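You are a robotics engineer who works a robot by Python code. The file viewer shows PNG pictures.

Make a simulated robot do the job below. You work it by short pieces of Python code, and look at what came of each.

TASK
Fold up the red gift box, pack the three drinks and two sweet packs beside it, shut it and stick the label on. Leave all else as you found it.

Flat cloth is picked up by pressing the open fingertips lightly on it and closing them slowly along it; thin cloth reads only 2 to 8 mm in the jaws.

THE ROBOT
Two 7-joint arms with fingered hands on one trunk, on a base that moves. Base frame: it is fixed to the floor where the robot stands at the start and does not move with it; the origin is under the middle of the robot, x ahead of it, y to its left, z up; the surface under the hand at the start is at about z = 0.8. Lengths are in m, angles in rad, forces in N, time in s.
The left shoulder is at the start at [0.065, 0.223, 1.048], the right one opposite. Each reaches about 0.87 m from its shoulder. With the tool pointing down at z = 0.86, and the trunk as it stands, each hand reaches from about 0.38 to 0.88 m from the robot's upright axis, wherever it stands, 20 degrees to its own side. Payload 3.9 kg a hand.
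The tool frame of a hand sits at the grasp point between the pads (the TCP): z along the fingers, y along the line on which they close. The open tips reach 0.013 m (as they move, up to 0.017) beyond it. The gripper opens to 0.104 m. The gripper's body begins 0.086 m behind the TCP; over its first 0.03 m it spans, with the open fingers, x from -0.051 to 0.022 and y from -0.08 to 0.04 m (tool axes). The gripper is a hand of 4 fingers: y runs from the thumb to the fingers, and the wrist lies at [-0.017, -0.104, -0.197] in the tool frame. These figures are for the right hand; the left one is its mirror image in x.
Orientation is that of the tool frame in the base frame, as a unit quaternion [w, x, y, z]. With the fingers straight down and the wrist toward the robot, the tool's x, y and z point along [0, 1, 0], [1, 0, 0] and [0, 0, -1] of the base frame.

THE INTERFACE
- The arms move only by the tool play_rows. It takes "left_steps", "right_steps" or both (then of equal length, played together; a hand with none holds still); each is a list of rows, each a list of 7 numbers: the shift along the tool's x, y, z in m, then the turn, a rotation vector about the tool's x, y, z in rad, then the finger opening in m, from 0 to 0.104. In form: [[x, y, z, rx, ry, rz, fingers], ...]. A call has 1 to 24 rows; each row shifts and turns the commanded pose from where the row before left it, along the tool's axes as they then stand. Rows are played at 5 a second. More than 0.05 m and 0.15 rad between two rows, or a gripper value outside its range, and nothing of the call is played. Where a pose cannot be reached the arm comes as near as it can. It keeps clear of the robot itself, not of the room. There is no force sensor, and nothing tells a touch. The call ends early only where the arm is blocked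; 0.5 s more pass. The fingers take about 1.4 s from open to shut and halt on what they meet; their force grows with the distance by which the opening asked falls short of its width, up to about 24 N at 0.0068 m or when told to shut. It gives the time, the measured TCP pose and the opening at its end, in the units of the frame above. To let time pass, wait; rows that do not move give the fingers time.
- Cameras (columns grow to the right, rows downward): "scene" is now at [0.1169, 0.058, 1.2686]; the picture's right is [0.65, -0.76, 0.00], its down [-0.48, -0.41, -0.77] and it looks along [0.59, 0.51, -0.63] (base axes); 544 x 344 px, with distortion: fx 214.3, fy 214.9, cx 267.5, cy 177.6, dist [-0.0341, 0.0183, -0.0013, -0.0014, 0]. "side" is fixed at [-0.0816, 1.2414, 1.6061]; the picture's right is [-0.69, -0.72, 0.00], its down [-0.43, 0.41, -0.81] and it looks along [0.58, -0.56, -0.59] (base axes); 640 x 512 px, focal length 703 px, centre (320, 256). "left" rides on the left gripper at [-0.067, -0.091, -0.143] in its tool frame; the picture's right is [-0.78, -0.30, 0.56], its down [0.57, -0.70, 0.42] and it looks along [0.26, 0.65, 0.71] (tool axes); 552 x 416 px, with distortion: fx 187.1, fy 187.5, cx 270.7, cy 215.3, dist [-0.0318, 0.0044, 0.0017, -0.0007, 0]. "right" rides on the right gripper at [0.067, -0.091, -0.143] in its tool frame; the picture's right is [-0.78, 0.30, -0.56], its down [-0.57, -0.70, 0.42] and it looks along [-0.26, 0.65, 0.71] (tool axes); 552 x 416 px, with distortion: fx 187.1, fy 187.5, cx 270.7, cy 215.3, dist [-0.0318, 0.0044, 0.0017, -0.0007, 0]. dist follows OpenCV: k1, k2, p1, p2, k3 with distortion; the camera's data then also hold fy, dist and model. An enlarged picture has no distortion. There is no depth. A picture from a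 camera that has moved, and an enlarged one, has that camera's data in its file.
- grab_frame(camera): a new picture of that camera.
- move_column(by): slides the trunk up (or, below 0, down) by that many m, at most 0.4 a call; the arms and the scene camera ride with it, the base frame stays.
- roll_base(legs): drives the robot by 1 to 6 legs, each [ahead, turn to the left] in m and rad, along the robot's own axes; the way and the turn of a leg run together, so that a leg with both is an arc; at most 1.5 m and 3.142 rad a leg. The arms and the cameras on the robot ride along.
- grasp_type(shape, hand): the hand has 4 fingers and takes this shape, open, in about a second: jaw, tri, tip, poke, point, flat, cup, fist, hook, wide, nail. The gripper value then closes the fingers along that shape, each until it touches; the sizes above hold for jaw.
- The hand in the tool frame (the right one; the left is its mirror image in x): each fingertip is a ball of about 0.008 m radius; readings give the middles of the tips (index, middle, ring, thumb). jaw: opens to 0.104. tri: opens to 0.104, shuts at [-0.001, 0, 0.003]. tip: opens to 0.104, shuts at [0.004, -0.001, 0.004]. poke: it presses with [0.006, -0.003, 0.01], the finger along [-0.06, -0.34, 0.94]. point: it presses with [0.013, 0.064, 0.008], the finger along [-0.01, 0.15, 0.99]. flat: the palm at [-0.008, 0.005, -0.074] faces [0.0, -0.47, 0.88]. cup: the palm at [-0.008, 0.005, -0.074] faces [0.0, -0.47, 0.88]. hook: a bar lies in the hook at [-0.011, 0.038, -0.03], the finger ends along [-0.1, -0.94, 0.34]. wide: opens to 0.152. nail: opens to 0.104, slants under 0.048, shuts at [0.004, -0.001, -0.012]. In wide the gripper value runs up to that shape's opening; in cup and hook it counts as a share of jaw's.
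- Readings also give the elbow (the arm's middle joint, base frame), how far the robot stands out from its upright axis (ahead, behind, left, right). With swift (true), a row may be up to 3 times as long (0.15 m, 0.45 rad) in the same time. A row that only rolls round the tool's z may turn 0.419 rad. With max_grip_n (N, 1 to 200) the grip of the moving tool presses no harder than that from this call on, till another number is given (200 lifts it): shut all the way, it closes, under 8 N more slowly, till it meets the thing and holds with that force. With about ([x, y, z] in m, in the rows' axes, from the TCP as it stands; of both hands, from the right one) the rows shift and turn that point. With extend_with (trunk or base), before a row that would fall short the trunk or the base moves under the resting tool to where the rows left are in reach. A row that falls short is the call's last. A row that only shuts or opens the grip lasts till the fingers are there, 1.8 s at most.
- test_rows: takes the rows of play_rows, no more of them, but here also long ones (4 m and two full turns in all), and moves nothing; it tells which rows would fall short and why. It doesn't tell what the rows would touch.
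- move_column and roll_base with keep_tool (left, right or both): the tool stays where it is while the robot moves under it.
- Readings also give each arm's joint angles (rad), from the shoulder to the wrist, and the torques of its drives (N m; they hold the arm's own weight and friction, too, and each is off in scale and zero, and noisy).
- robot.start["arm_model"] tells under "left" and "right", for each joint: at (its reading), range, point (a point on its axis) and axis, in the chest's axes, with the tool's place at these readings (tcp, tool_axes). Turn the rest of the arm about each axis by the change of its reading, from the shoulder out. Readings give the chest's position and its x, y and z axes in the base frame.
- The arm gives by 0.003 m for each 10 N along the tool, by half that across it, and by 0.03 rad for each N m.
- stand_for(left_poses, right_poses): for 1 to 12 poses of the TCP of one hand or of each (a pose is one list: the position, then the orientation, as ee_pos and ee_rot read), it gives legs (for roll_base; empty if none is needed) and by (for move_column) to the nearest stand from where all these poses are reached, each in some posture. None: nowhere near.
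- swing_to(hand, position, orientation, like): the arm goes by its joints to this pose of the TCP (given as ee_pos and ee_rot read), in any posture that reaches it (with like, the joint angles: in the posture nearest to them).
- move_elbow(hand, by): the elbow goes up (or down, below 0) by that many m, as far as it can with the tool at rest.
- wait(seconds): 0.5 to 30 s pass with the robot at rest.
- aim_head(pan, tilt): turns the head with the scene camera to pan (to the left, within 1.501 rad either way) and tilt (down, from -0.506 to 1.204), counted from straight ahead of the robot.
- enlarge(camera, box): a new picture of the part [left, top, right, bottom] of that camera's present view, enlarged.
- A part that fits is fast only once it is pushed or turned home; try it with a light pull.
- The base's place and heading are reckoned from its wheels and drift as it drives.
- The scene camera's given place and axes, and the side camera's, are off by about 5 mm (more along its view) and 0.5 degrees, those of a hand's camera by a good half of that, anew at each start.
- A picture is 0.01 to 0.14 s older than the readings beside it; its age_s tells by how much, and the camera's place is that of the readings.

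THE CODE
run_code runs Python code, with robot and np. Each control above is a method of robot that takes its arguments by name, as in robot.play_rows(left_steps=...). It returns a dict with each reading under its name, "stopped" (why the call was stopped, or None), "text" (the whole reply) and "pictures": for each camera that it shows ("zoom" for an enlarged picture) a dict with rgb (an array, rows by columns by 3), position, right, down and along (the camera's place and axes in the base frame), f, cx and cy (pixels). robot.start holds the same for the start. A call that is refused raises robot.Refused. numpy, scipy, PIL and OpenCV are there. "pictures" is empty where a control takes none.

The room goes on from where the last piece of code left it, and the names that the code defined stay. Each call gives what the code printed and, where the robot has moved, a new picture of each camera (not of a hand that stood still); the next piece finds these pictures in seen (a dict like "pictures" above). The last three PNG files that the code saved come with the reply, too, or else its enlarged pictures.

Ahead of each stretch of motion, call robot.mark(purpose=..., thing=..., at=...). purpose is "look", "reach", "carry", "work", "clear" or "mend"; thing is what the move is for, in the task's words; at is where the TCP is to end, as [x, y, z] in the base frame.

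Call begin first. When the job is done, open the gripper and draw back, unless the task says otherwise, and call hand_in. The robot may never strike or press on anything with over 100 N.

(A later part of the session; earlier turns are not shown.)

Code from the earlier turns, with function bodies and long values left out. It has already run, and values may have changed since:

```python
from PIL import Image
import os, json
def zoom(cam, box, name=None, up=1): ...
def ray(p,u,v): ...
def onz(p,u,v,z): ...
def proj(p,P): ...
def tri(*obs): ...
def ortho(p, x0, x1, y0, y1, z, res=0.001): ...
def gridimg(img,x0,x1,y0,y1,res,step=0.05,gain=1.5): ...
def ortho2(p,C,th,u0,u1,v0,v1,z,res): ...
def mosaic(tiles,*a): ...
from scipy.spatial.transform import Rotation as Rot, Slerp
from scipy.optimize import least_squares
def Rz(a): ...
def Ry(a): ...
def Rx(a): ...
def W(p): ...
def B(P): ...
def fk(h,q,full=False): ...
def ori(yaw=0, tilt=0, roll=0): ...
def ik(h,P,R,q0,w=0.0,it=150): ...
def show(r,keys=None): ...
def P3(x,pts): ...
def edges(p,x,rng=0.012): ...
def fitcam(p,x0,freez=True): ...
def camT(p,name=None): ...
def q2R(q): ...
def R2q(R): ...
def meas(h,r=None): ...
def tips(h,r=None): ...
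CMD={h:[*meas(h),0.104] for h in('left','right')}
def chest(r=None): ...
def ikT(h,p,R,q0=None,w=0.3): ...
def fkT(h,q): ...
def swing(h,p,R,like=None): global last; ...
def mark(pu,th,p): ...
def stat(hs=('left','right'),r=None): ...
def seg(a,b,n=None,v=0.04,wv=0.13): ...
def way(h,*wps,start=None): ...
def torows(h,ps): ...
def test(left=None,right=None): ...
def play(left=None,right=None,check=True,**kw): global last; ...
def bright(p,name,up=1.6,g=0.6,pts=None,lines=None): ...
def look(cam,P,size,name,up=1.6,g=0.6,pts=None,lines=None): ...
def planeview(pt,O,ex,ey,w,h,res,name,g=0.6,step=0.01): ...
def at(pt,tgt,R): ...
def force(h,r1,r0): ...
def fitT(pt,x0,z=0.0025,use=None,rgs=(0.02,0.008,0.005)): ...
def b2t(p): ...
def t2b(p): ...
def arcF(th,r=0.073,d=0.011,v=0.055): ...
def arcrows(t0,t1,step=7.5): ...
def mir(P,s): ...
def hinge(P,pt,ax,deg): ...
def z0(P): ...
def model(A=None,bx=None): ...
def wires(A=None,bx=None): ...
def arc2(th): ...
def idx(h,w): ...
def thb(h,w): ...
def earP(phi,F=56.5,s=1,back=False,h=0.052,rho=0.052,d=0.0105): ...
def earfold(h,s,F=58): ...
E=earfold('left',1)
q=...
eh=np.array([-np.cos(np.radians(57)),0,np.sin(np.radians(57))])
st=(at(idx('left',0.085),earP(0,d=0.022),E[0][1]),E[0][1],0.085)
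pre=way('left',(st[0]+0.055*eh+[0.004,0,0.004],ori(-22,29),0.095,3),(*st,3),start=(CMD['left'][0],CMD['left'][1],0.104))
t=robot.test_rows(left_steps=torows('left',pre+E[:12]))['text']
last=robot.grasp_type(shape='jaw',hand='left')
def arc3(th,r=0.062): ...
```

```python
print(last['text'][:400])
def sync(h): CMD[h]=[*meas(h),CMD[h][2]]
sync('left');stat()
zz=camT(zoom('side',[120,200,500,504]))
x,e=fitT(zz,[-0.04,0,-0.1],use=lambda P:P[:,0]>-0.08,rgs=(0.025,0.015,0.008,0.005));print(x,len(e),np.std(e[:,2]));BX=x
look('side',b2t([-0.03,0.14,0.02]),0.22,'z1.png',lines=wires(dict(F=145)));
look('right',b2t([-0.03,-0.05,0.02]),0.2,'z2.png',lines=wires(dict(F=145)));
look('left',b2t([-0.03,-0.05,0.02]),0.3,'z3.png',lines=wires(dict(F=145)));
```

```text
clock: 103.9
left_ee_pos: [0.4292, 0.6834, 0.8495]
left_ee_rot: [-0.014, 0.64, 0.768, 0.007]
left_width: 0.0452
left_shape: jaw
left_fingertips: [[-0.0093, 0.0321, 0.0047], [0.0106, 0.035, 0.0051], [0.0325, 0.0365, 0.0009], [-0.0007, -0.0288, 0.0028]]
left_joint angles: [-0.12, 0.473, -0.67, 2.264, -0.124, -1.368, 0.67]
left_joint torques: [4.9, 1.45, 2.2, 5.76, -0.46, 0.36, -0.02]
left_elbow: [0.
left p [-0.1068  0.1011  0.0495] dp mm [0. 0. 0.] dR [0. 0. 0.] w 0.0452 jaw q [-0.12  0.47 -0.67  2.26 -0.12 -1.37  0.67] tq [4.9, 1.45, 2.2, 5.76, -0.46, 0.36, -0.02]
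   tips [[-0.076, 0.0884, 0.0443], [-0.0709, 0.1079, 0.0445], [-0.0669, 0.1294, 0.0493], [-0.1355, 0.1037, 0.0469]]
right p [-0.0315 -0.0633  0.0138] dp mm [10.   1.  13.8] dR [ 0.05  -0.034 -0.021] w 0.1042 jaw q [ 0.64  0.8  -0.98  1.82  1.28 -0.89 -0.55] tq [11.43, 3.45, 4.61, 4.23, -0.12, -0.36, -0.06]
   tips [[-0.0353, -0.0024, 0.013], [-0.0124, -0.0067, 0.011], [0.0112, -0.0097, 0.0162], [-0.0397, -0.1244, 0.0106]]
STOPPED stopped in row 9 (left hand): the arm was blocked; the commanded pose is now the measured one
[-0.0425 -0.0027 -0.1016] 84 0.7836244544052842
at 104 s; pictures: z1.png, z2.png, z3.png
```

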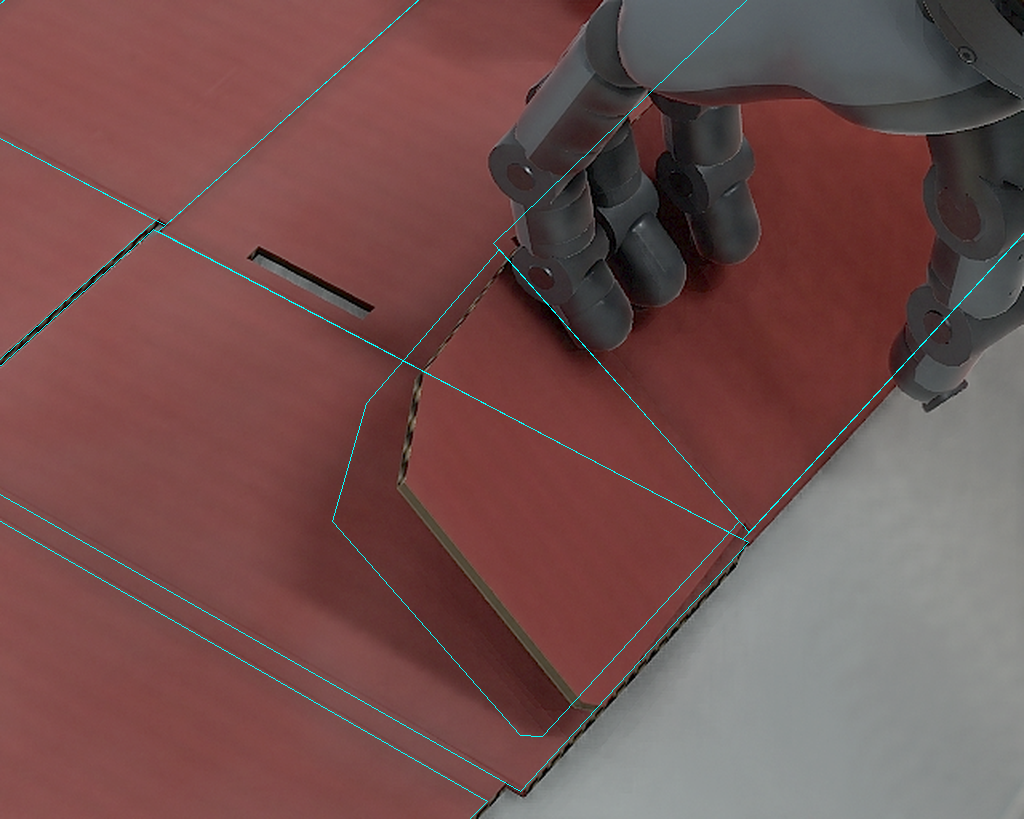

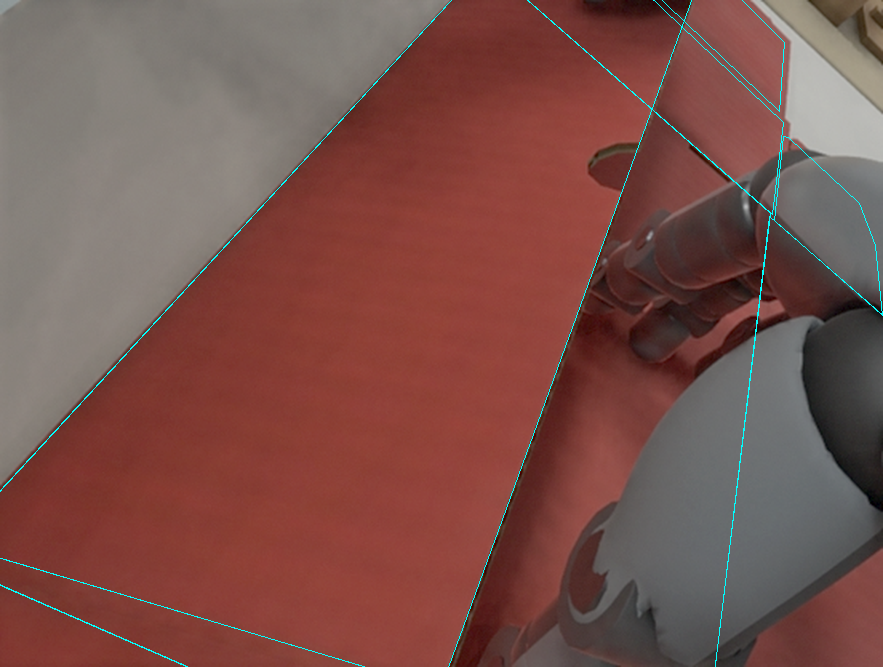

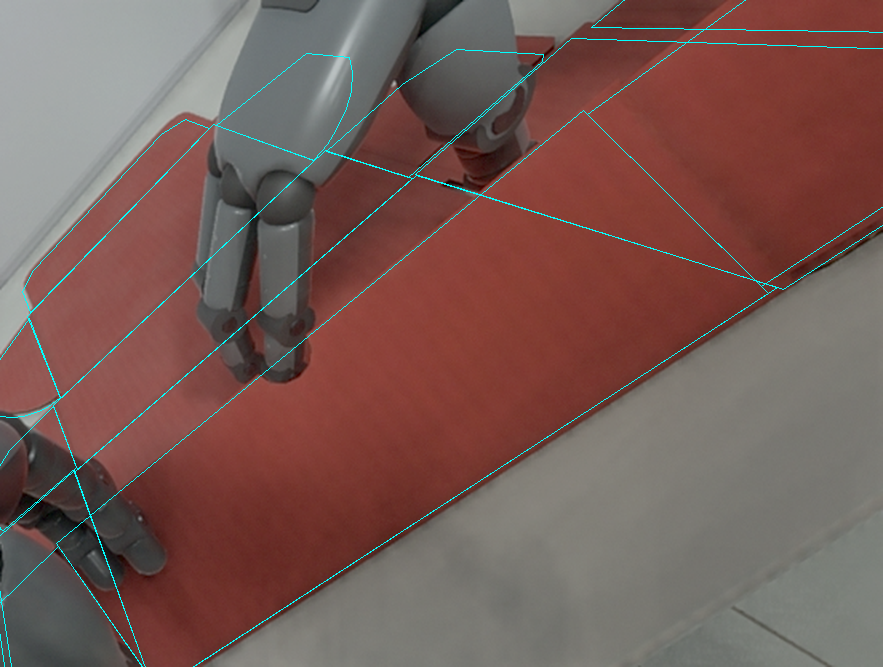

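```python
sync('right');CMD['right'][2]=0.104
r=robot.wait(seconds=6);last=r
yb=np.degrees(BX[2])
print(t2b(tips('left')[0]))
def a4(th,r,v,tilt,w):
    R=ori(yb-4,tilt);return (at(idx('left',w),arcF(th,r=r,d=0.011,v=v),R),R,w)
L=[a4(140,0.048,0.088,0,0.044),a4(130,0.052,0.085,3,0.044),a4(118,0.057,0.08,6,0.044),a4(104,0.062,0.072,10,0.044),a4(90,0.066,0.064,14,0.044),a4(76,0.07,0.055,18,0.046),a4(62,0.078,0.045,22,0.05),a4(56,0.1,0.035,26,0.055)]
Rr=way('right',(CMD['right'][0]-[0,0,0.007],None,None,1))
mark('reach','red gift box front wall',arcF(57,r=0.055,d=0,v=0.03))
r=play(L,Rr);stat()
zz=camT(zoom('side',[120,200,500,504]))
x,e=fitT(zz,BX,use=lambda P:P[:,0]>-0.08,rgs=(0.012,0.008,0.005));print(x,len(e),np.std(e[:,2]));BX=x
look('side',b2t([-0.1,0.1,0.04]),0.3,'z1.png',lines=wires(dict(F=56)));
look('right',b2t([-0.1,0.0,0.04]),0.3,'z2.png',lines=wires(dict(F=56)));
```

```text
[-0.049   0.0887  0.0432]
left p [-0.2182  0.0652  0.0641] dp mm [-2.5  2.9 -1.6] dR [-0.005  0.012 -0.   ] w 0.0532 jaw q [-0.81  0.49 -0.77  2.33 -1.09 -0.56  1.07] tq [-3.14, 0.79, -0.85, 8.34, -0.86, 0.62, 0.07]
   tips [[-0.1874, 0.05, 0.0755], [-0.1831, 0.0707, 0.0755], [-0.1811, 0.0921, 0.0796], [-0.2491, 0.0707, 0.0461]]
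right p [-0.0341 -0.0607  0.0122] dp mm [-2.7  2.6  5.4] dR [-0.01   0.     0.008] w 0.0935 jaw q [ 0.64  0.79 -0.99  1.82  1.27 -0.89 -0.55] tq [7.03, 2.88, 0.73, 1.62, -0.2, -0.37, -0.15]
   tips [[-0.0384, 0.0002, 0.0108], [-0.0147, -0.0029, 0.0107], [0.0081, -0.0067, 0.014], [-0.0415, -0.1196, 0.0093]]
[-0.0425 -0.0025 -0.102 ] 86 0.8557881767393662
at 115 s; pictures: scene, right, left, side, z1.png, z2.png
```

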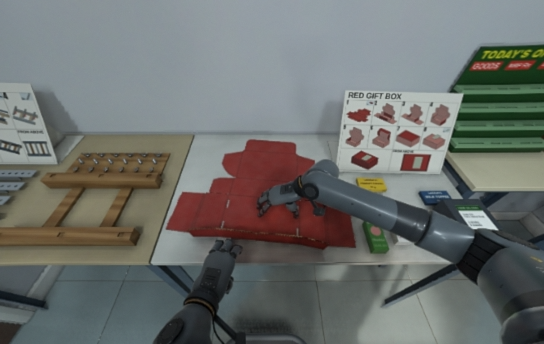

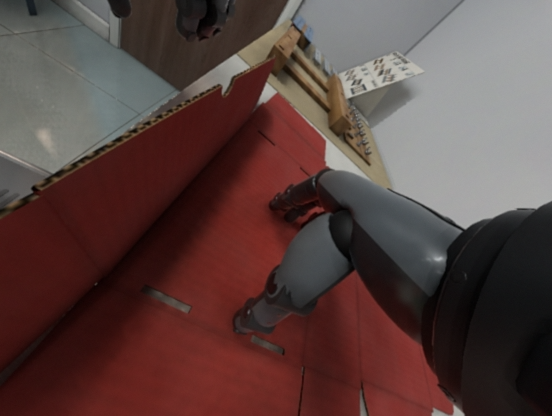

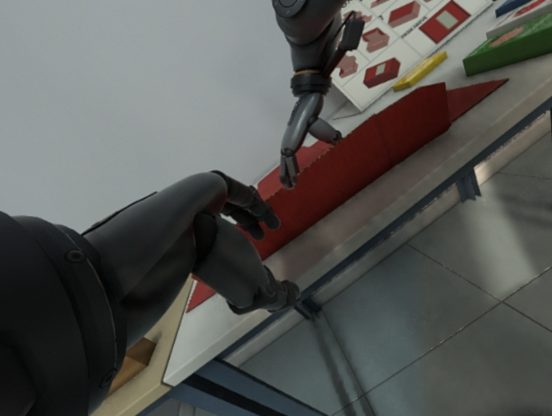

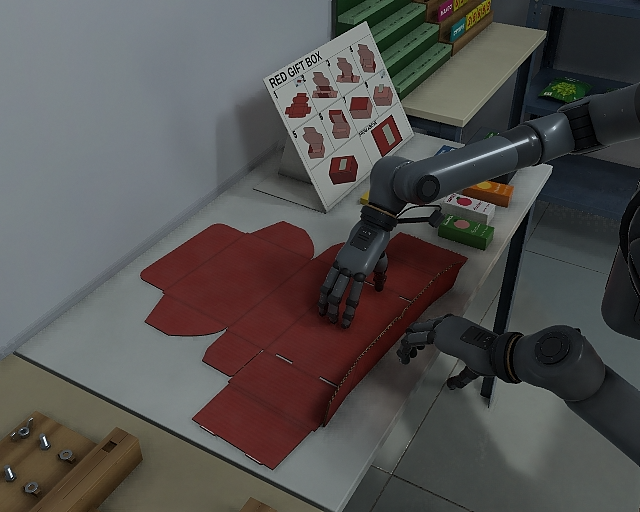

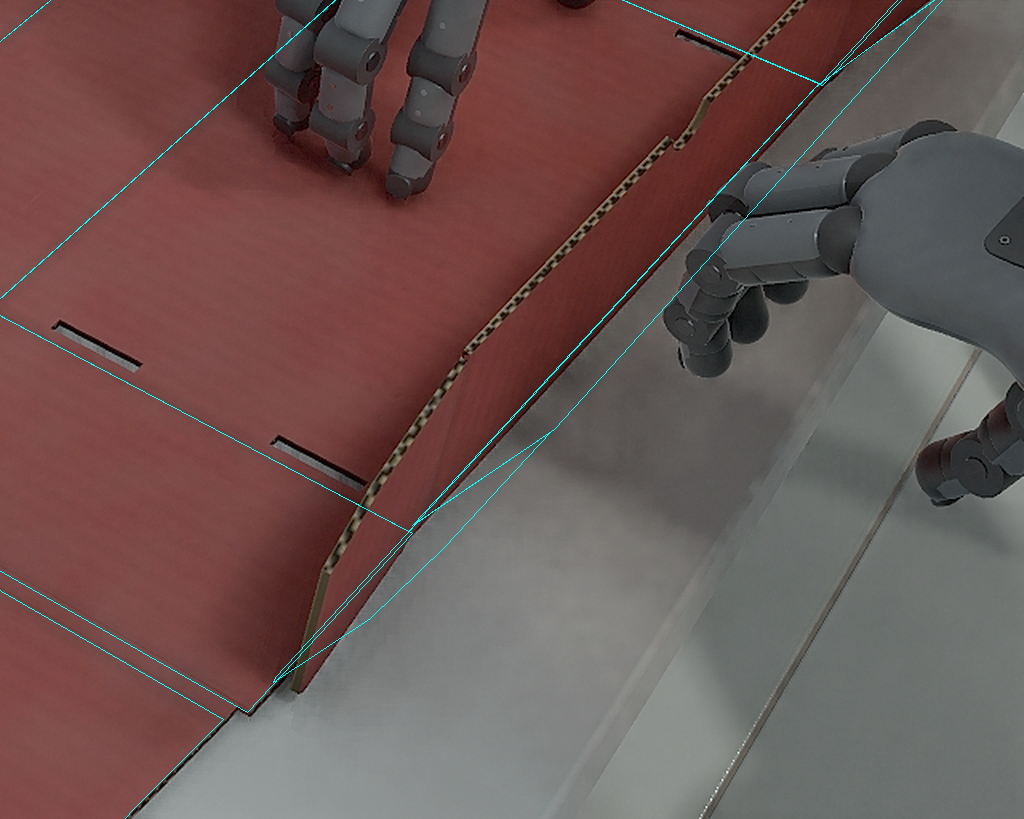

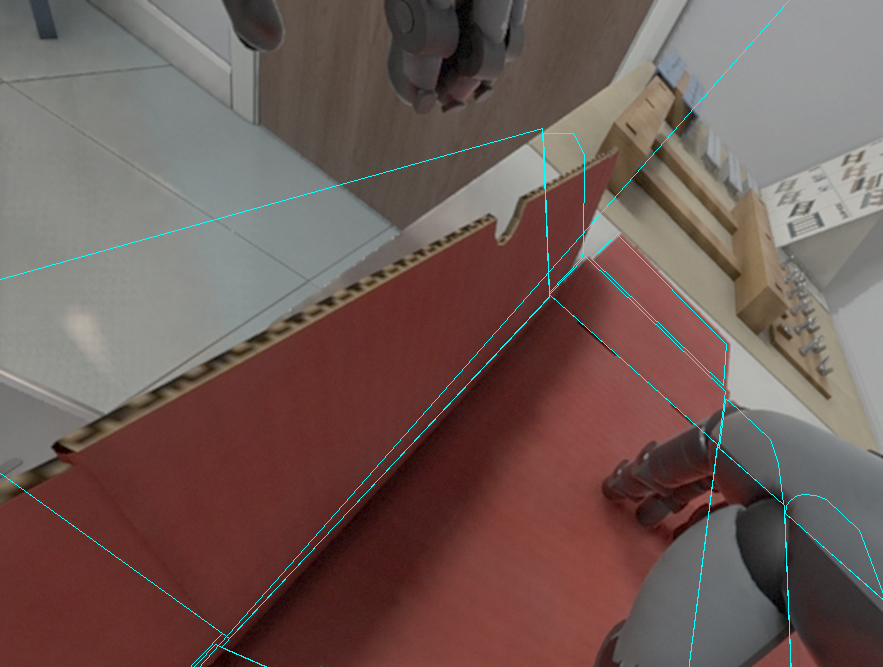

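```python
A=dict(F=88,eFL=-9,eFR=-9)
look('side',b2t([-0.09,0.16,0.03]),0.14,'z1.png',lines=wires(A));
look('side',b2t([-0.09,-0.16,0.03]),0.16,'z2.png',lines=wires(A));
look('scene',b2t([-0.06,0.0,0.04]),0.55,'z3.png',up=2,lines=wires(A));
```

```text
at 119 s; pictures: z1.png, z2.png, z3.png
```

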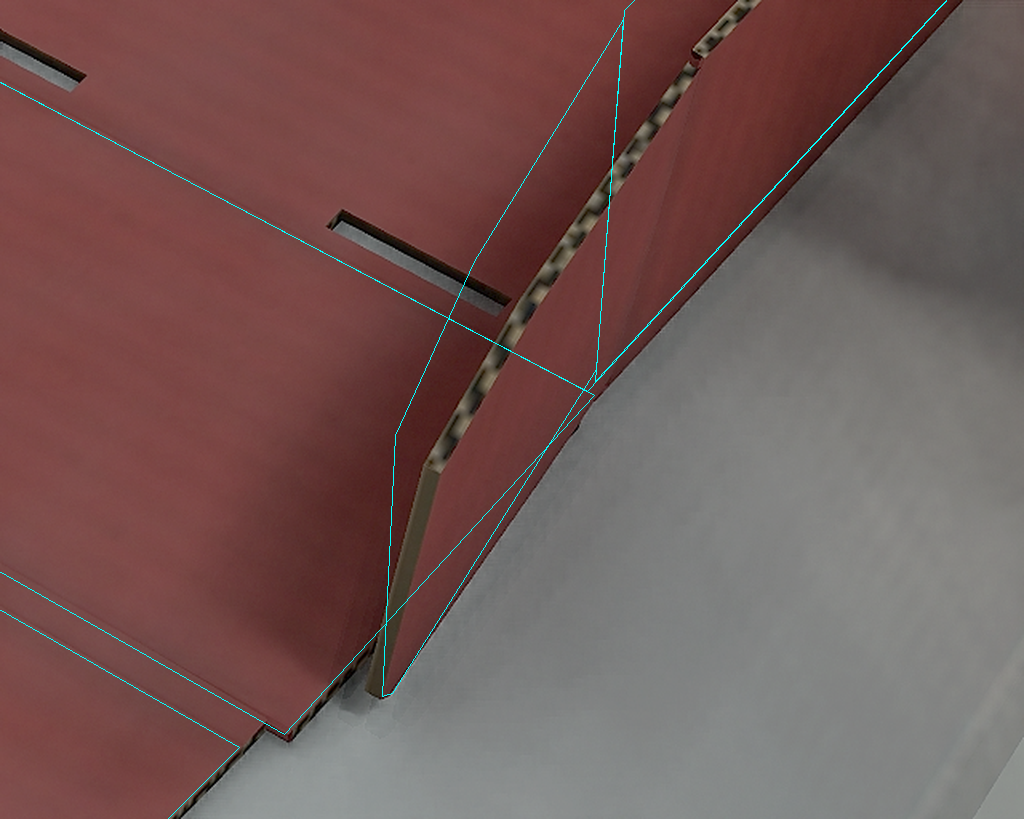

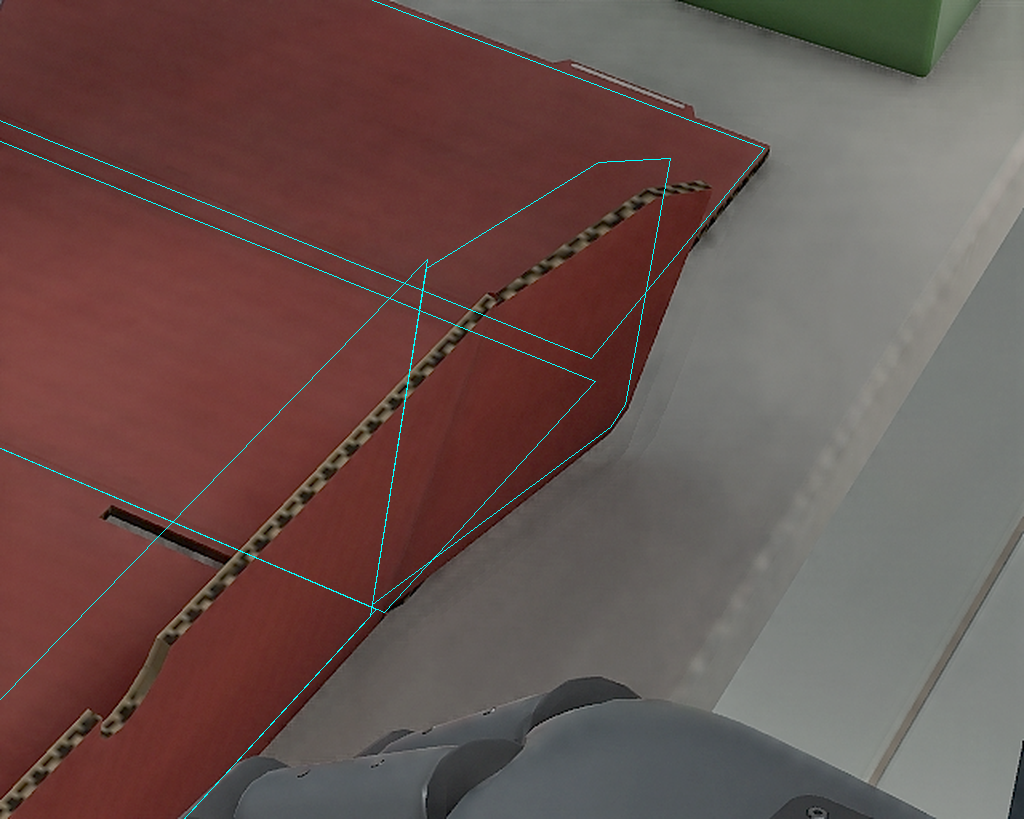

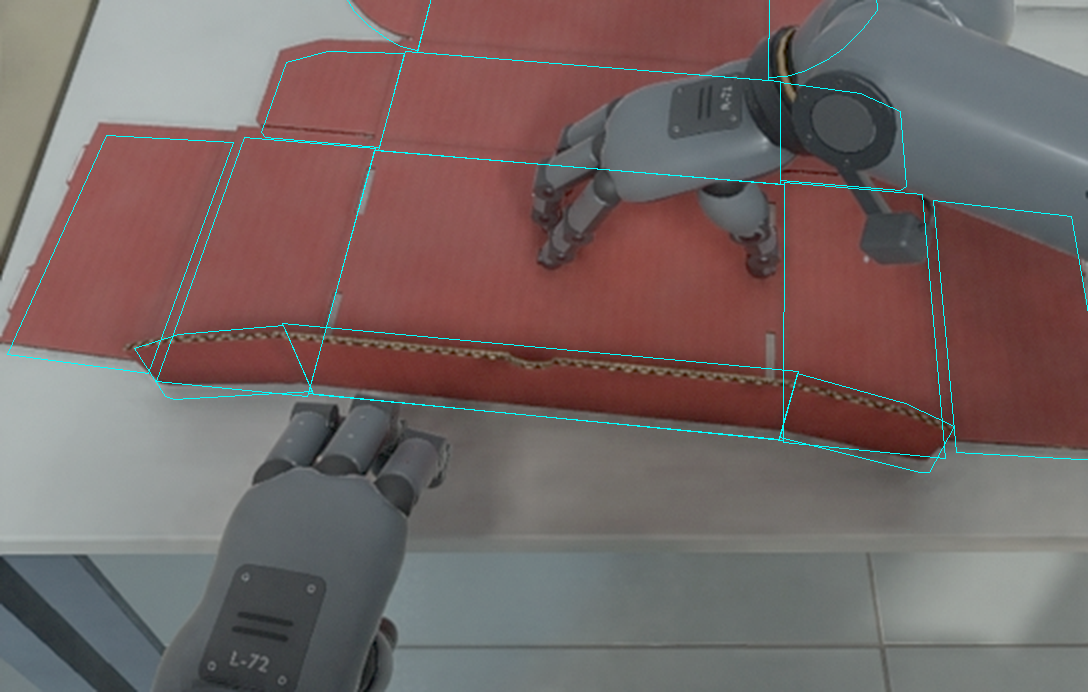

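```python
def loadpic(n):
    j=json.load(open('pics/%s.json'%n));j={k:(np.array(v) if isinstance(v,list) else v) for k,v in j.items()}
    j['rgb']=np.array(Image.open('pics/%s.png'%n).convert('RGB'));return j
fs=sorted([f[:-5] for f in os.listdir('pics') if f.endswith('zoom.json')],key=lambda s:int(s.split('_')[0]))[-6:]
for f in fs: j=loadpic(f);print(f,np.round(j['position'],2),j['f'],j['cx'],j['cy'])
def solve(obs,keys,A0=None,up=1.6):
    A0=dict(A0 or {})
    def res(x):
        M=model({**A0,**dict(zip(keys,x))});return np.concatenate([proj(pt,M[k][i])[0]*up-uv for pt,k,i,uv in obs])
    s=least_squares(res,[A0.get(k,45) for k in keys]);return dict(zip(keys,np.round(s.x,1))),np.round(s.fun,1)
a=camT(loadpic(fs[-5]));b=camT(loadpic(fs[-3]))
print(solve([(a,'front',1,(466,352)),(a,'earFL',3,(325,571))],['F','eFL']))
print(solve([(b,'front',1,(697,55)),(b,'earFL',3,(433,467))],['F','eFL']))
```

```text
219_zoom [-0.08  1.24  1.61] 1184.6 336.8 94.3
221_zoom [-0.08  1.24  1.61] 2217.5 173.4 -106.6
223_zoom [0.49 0.45 0.95] 259.3 379.0 319.1
226_zoom [-0.08  1.24  1.61] 4187.4 212.8 -583.4
228_zoom [-0.08  1.24  1.61] 4207.0 -406.7 79.6
230_zoom [0.17 0.48 1.43] 622.0 297.8 20.1
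({'F': np.float64(78.9), 'eFL': np.float64(-6.3)}, array([-0.2,  0.1, -0.4,  0.6]))
({'F': np.float64(78.8), 'eFL': np.float64(-6.4)}, array([ 0.1, -0.9, -1.4,  2.4]))
at 119 s; pictures: none, as the robot has not moved
```

```python
yb=np.degrees(BX[2]);Rp=ori(yb,13)
pp=arcF(79,r=0.058,d=0,v=0.04)
mark('reach','red gift box front wall',pp)
L=way('left',([-0.2,0.06,0.10],ori(yb-3,22),0.055,2),(arcF(79,r=0.108,d=0,v=0.04),Rp,0.05,3),(pp,None,0.045,3),(None,None,0.0,1))
r=play(L,max_grip_n=200);stat();print(last['left_fingertips'])
look('side',pp,0.2,'z1.png',lines=wires(dict(F=79,eFL=-6,eFR=-6)));
look('right',pp,0.15,'z2.png');
```

```text
left p [-0.1337  0.0478  0.0543] dp mm [-3.2  1.1 -3.6] dR [-0.008  0.012 -0.002] w 0.0 jaw q [-0.36  0.29 -0.79  2.24 -0.55 -1.08  0.69] tq [2.63, -1.53, -0.04, 8.07, -1.17, 0.79, 0.06]
   tips [[-0.1285, 0.0403, 0.053], [-0.1266, 0.0578, 0.0521], [-0.1245, 0.0764, 0.0549], [-0.1429, 0.0489, 0.0492]]
right p [-0.0339 -0.0605  0.0126] dp mm [-2.5  2.8  5.8] dR [-0.005 -0.001  0.01 ] w 0.0942 jaw q [ 0.64  0.79 -0.99  1.82  1.28 -0.89 -0.56] tq [6.93, 3.49, 0.58, 0.62, -0.24, -0.68, -0.11]
   tips [[-0.0383, 0.0004, 0.0115], [-0.0142, -0.0021, 0.0113], [0.0082, -0.0064, 0.0148], [-0.0412, -0.1194, 0.0093]]
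[[-0.0069, 0.0055, 0.0026], [0.0107, 0.0054, 0.0033], [0.0294, 0.0062, 0.0005], [0.0002, -0.0102, 0.003]]
at 126 s; pictures: scene, left, side, z1.png, z2.png
```

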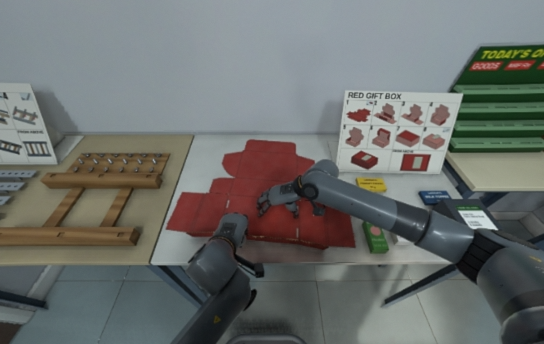

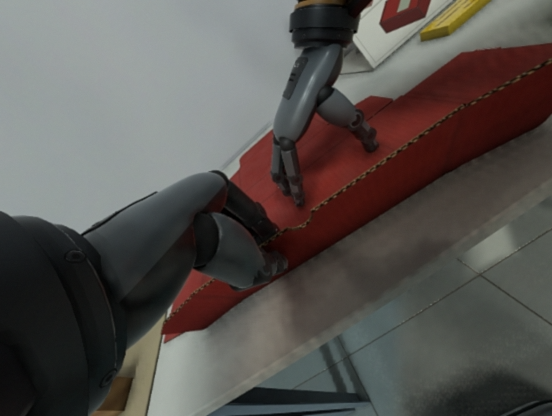

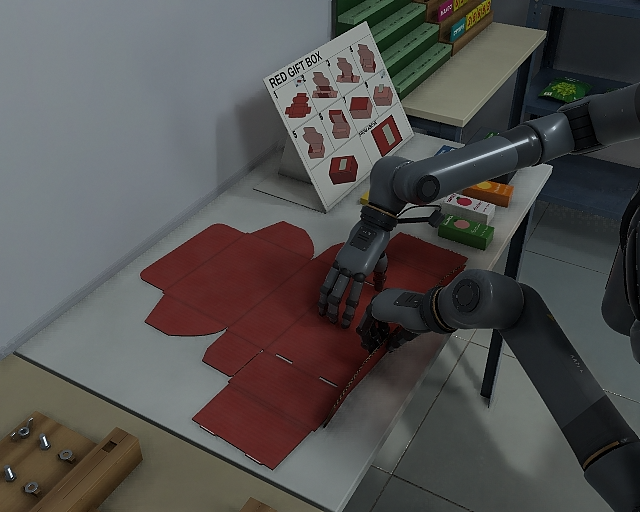

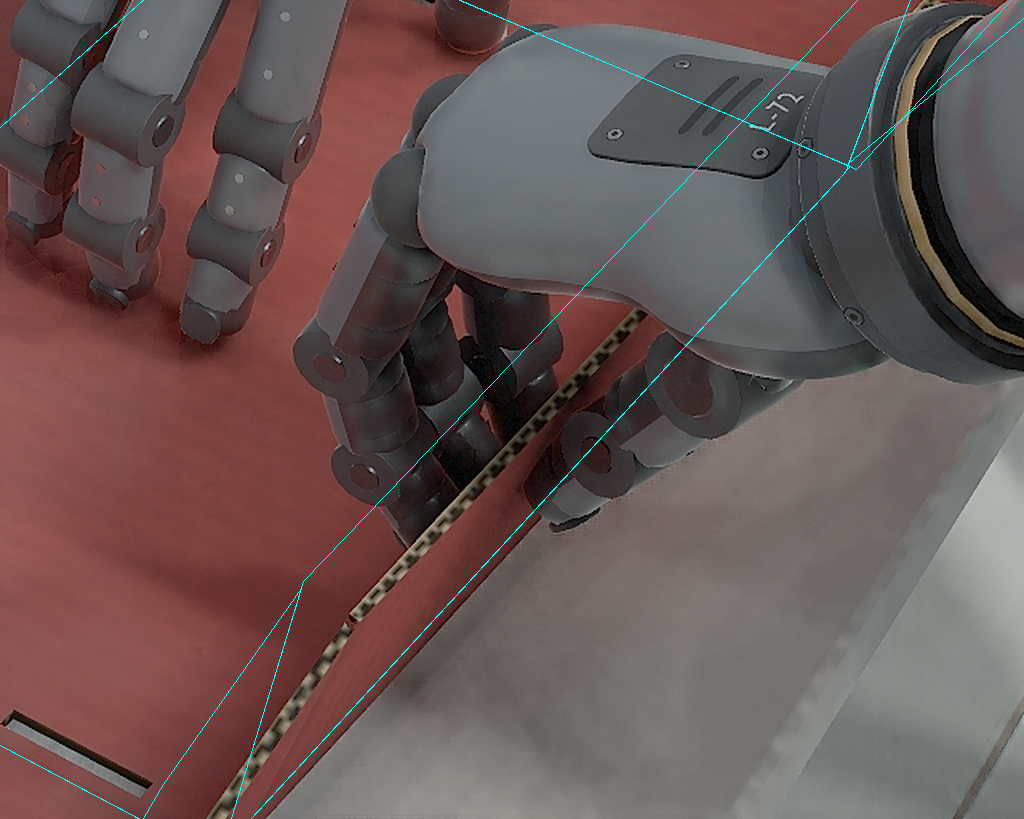

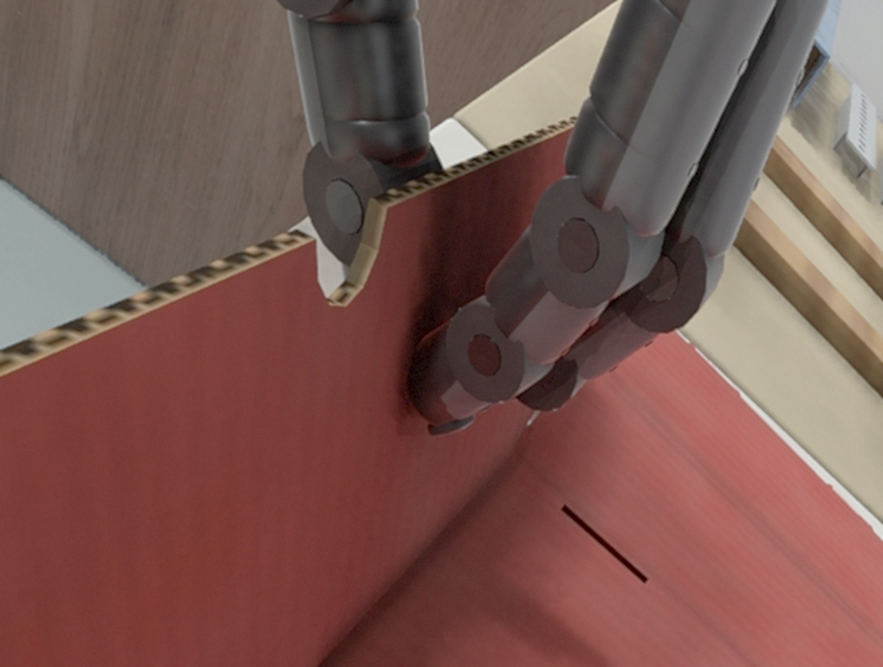

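```python
CMD['left'][0]=CMD['left'][0]+[-0.0023,0.002,-0.002];CMD['left'][1]=Rot.from_rotvec([-0.005,0.012,0]).as_matrix()@CMD['left'][1]
pb=t2b(CMD['left'][0]);Rb=Rz(-BX[2])@CMD['left'][1]
BN=np.array([-0.062,0.0,0.0])
pL0=pb+[BN[0],BN[1],0];RL0=Rb.copy()
mark('reach','red gift box lid flap',[0.22,-0.165,0.02])
Rr=way('right',([-0.03,-0.07,0.045],None,None,2),([0.2,-0.17,0.12],ori(10,5),None,11))
L=way('left',(None,None,None,2),(pL0+[0,0,0.003],RL0,None,8))
r=play(L,Rr)
last=robot.grasp_type(shape='hook',hand='right');stat();print(last['right_fingertips'])
CMD['right'][0]=meas('right')[0];CMD['right'][1]=meas('right')[1]
zz=camT(zoom('side',[120,200,500,504]))
x,e=fitT(zz,BN,use=lambda P:P[:,0]>-0.08,rgs=(0.015,0.008,0.005));print(x,len(e),np.std(e[:,2]));BX=x
tr=tips('right');look('side',tr[0],0.25,'z1.png',pts=tr);look('left',tr[0],0.25,'z2.png',pts=tr);
```

```text
left p [-0.1572  0.0419  0.0583] dp mm [-0.2  0.1 -0.6] dR [-0.001 -0.002 -0.006] w 0.0 jaw q [-0.45  0.24 -0.86  2.25 -0.74 -1.11  0.79] tq [1.32, -2.54, -0.72, 8.25, -1.11, 0.63, 0.1]
   tips [[-0.1513, 0.0349, 0.057], [-0.1511, 0.0529, 0.0559], [-0.1522, 0.0724, 0.0604], [-0.1647, 0.0413, 0.0533]]
right p [ 0.1988 -0.1648  0.1144] dp mm [-1.2  5.2 -5.6] dR [-0.013  0.008  0.007] w 0.04 hook q [ 0.84  0.59 -0.79  1.33  0.58 -1.    0.61] tq [18.42, 6.05, 7.9, 4.59, -1.09, 0.6, -0.04]
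   tips [[0.2297, -0.1481, 0.132], [0.2402, -0.1676, 0.1248], [0.2357, -0.1911, 0.1324], [0.2344, -0.107, 0.1583]]
[[0.0106, 0.0346, -0.0151], [-0.0104, 0.0408, -0.0072], [-0.0328, 0.0328, -0.0151], [0.0499, 0.0487, -0.0408]]
[-0.0616  0.0044  0.0455] 93 0.8009606511934361
at 131 s; pictures: scene, right, left, side, z1.png, z2.png
```

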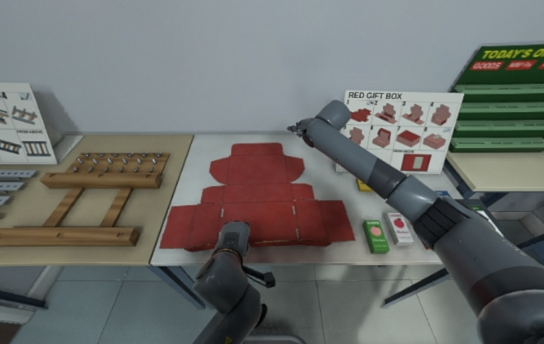

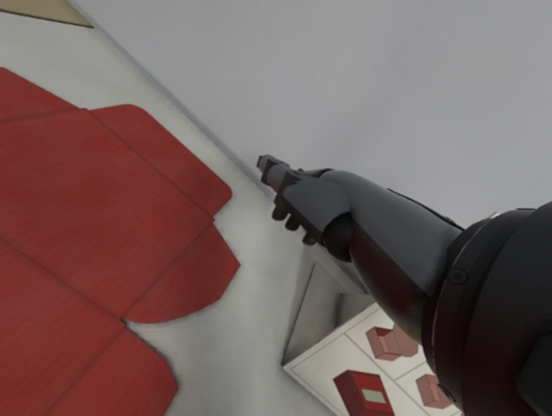

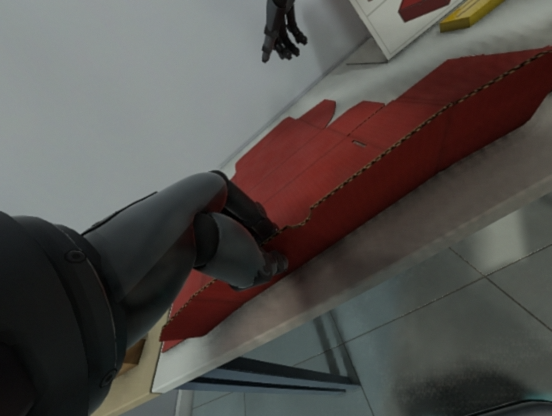

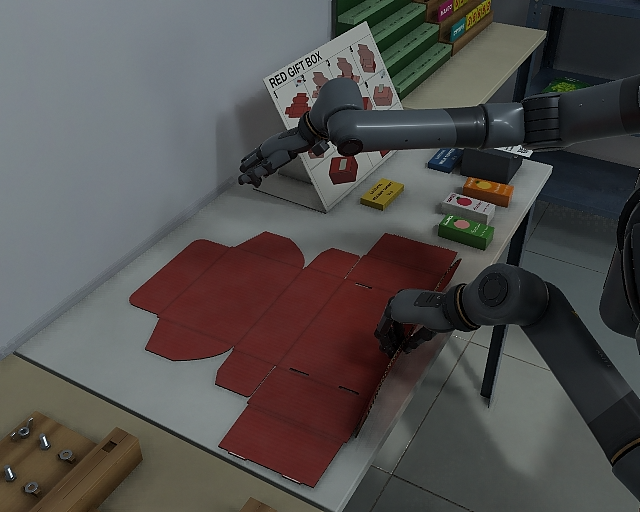

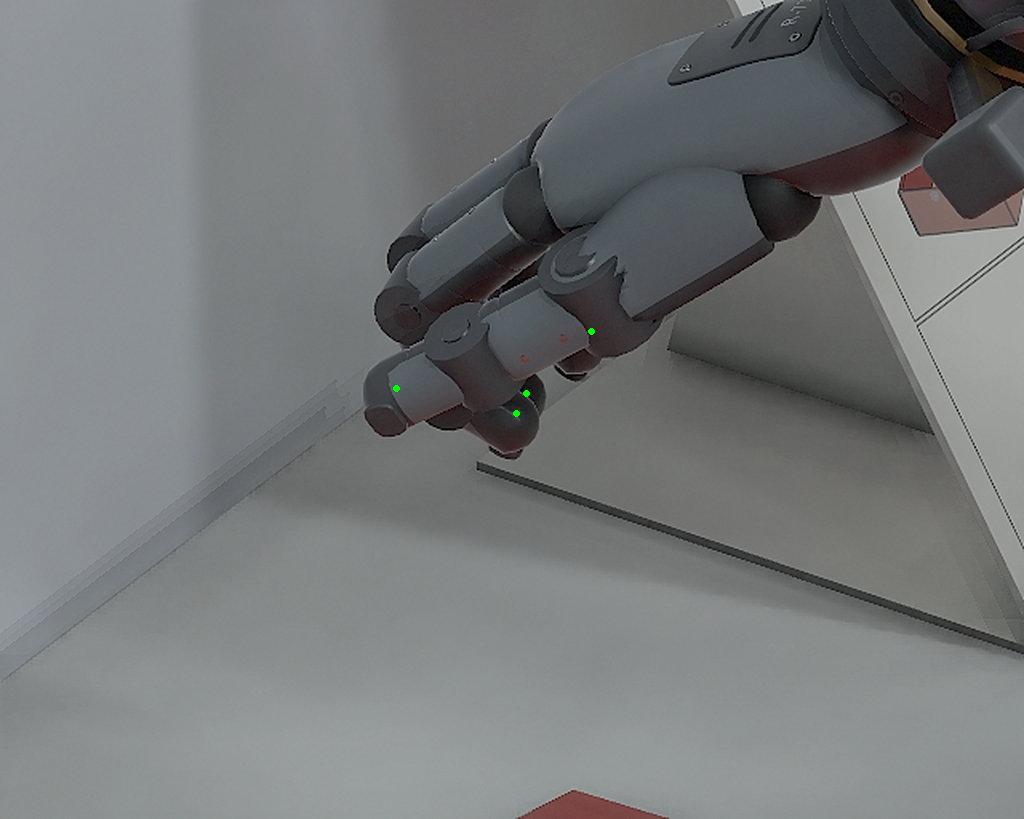

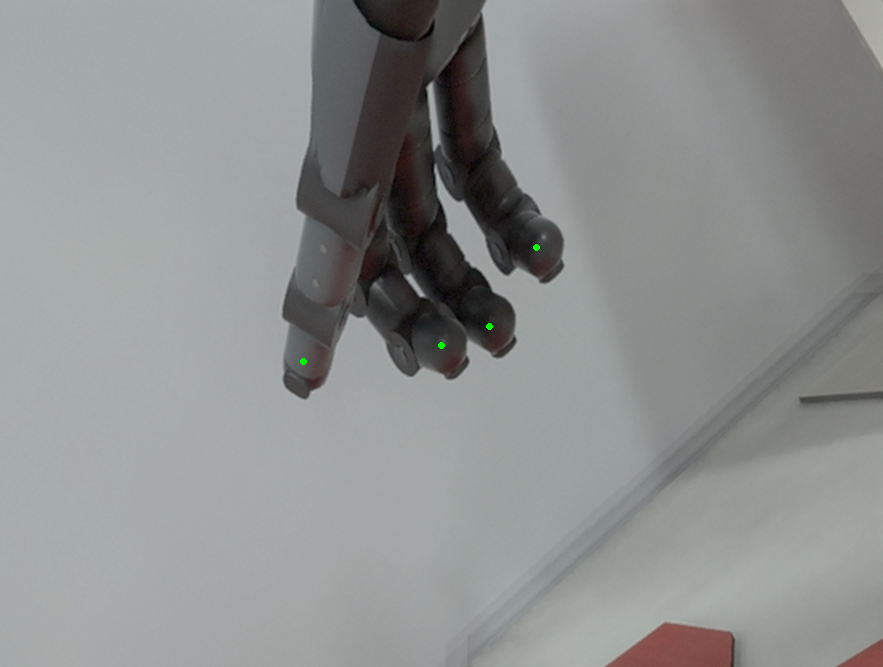

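```python
HK=np.array([0.0106,0.04,-0.031])
piv=np.array([BN[0]-0.0815,0.0,0.0])
def liftpose(z0,roll,yaw=-1.8):
    Q=Rx(np.radians(roll))@Rz(np.radians(yaw));return piv+[0,0,z0]+Q@(pL0-piv),Q@RL0
Rk=ori(-17,0)
mark('work','red gift box',liftpose(0.065,-9)[0])
L=way('left',(*liftpose(0.065,-9),None,6))
Rr=way('right',(at(HK,[0.258,-0.175,0.095],Rk),Rk,0.104,6))
r=play(L,Rr);stat()
tr=tips('right')
a=look('side',[0.22,-0.15,0.04],0.25,'z1.png',pts=tr);b=look('right',[0.22,-0.15,0.04],0.25,'z2.png',pts=tr);
```

```text
left p [-0.1561  0.0506  0.1127] dp mm [-0.4  0.2 -1. ] dR [-0.002 -0.005 -0.   ] w 0.0 jaw q [-0.4   0.37 -0.82  2.46 -0.51 -1.17  0.82] tq [2.08, -1.05, 0.28, 8.27, -1.1, 0.85, 0.13]
   tips [[-0.1504, 0.0434, 0.1125], [-0.1497, 0.061, 0.1086], [-0.1515, 0.0797, 0.1093], [-0.1636, 0.0495, 0.1078]]
right p [ 0.2167 -0.1745  0.0626] dp mm [ 0.  -1.  -1.4] dR [-0.001  0.002  0.006] w 0.0397 hook q [ 0.92  0.38 -0.83  0.98  0.36 -1.1   1.06] tq [19.25, 3.59, 5.3, 4.27, -1.12, 0.43, -0.04]
   tips [[0.2522, -0.1742, 0.0788], [0.2493, -0.1957, 0.0723], [0.2383, -0.2151, 0.078], [0.276, -0.14, 0.1035]]
at 134 s; pictures: scene, right, left, side, z1.png, z2.png
```

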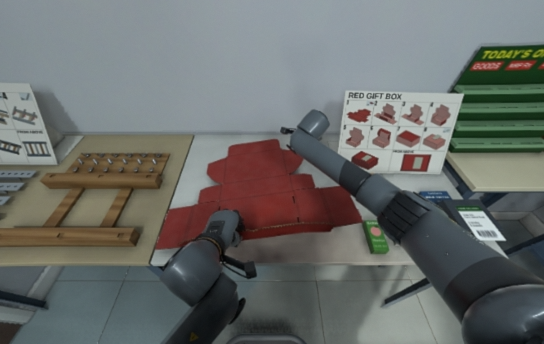

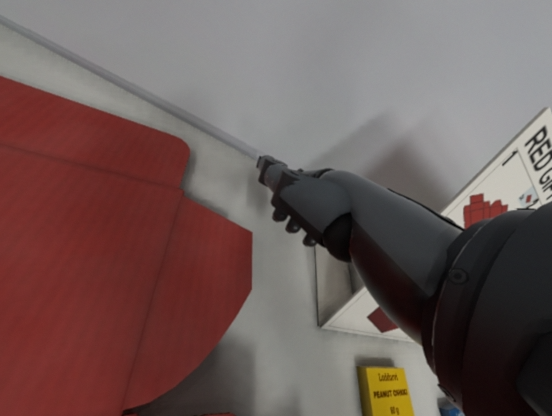

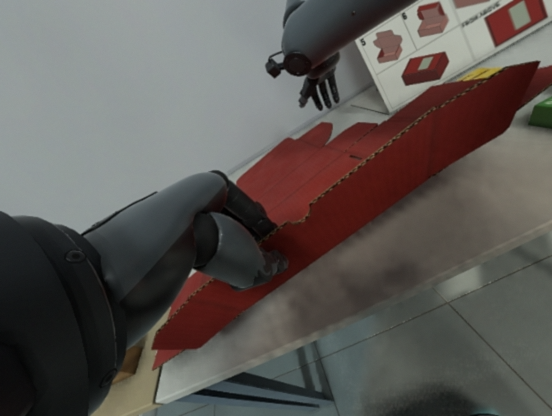

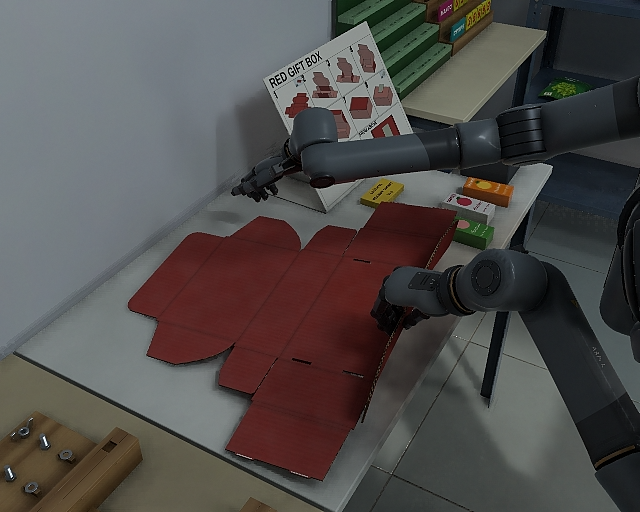

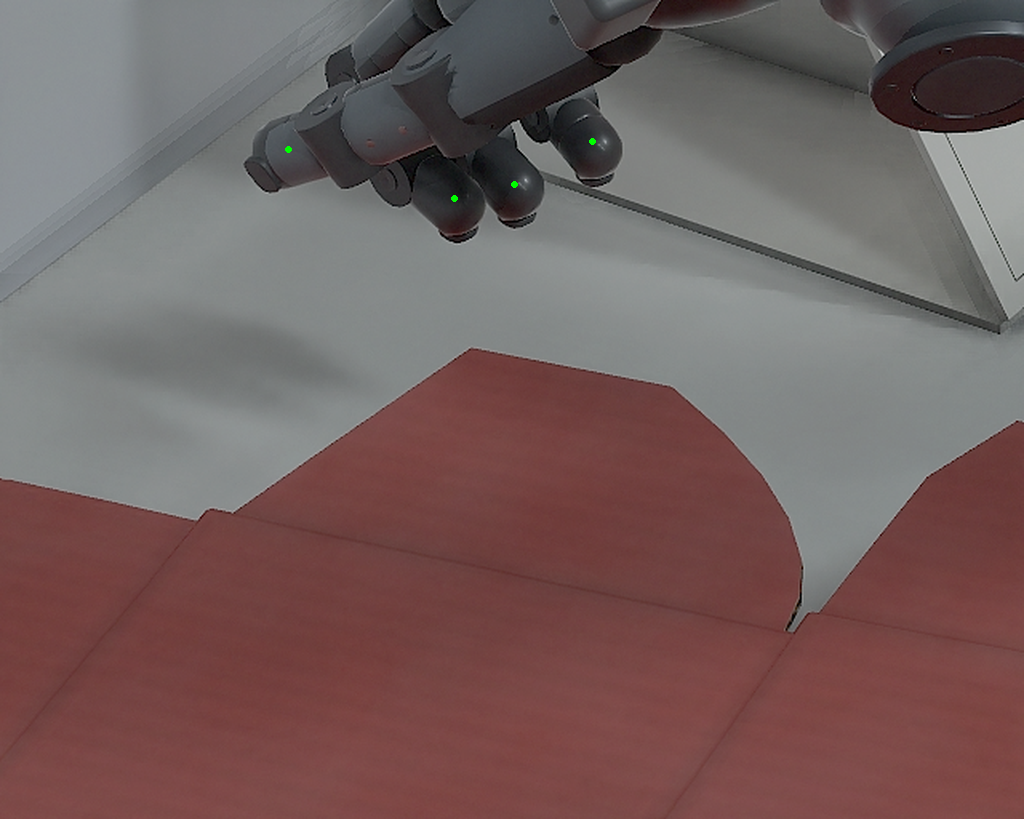

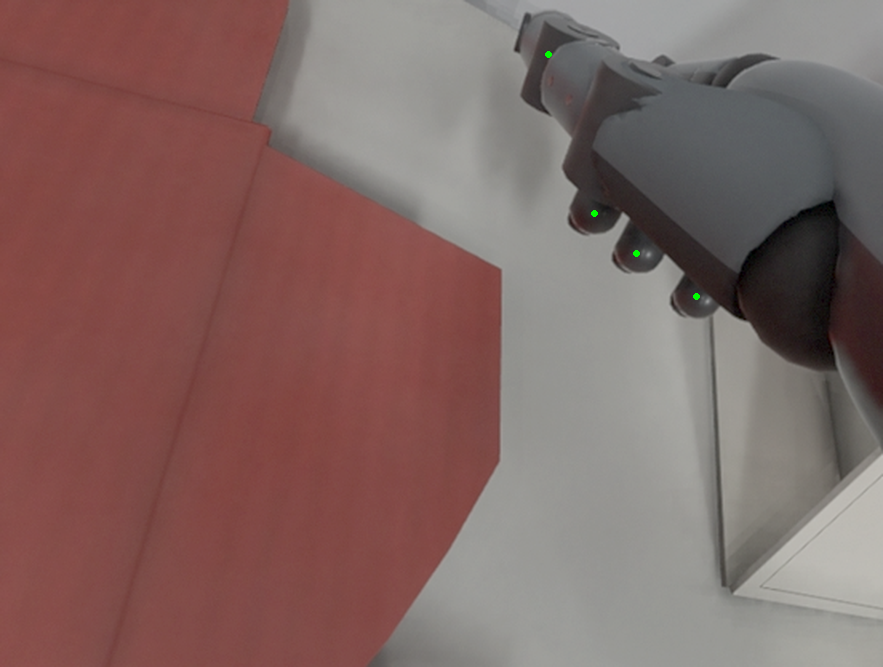

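```python
def T2(a,ua,b,ub,up=1.6): 
    X,e=tri((a,ua[0]/up,ua[1]/up),(b,ub[0]/up,ub[1]/up));return np.round(X,4),round(e[0],4)
print(T2(a,(472,348),b,(501,269)),T2(a,(234,512),b,(268,146)),T2(a,(671,386),b,(499,461)))
print(last['chest position'])
```

```text
(array([ 0.2428, -0.163 ,  0.0445]), 0.0008) (array([ 0.2617, -0.0873,  0.0341]), 0.001) (array([ 0.1854, -0.1668,  0.0495]), 0.0002)
[0.0514, 0.44, 1.2249]
at 134 s; pictures: none, as the robot has not moved
```

```python
Rk=Rx(np.radians(-6))@ori(-14,0)
e=np.array([0.2476,-0.1436,0.0375]);nn=np.array([np.cos(np.radians(-14)),np.sin(np.radians(-14)),0])
mark('reach','red gift box lid flap',at(HK,e,Rk))
Rr=way('right',(at(HK,e+0.024*nn+[0,0,0.025],Rk),Rk,None,3),(at(HK,e+0.022*nn,Rk),None,None,3),(at(HK,e-0.002*nn,Rk),None,None,3))
r=play(None,Rr);stat(['right'])
tr=tips('right')
a=look('side',tr[0],0.16,'z1.png',pts=tr);b=look('right',tr[0],0.14,'z2.png',pts=tr);
```

```text
right p [ 0.2053 -0.1491  0.0083] dp mm [ 1.  -2.1  1.6] dR [0.001 0.004 0.004] w 0.0397 hook q [ 0.92  0.26 -0.94  0.81  0.26 -1.02  1.09] tq [19.11, 2.66, 5.11, 4.08, -1.15, 0.18, -0.04]
   tips [[0.2407, -0.1453, 0.0242], [0.2389, -0.1675, 0.0199], [0.2289, -0.1868, 0.0276], [0.2628, -0.1077, 0.045]]
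at 136 s; pictures: scene, right, side, z1.png, z2.png
```

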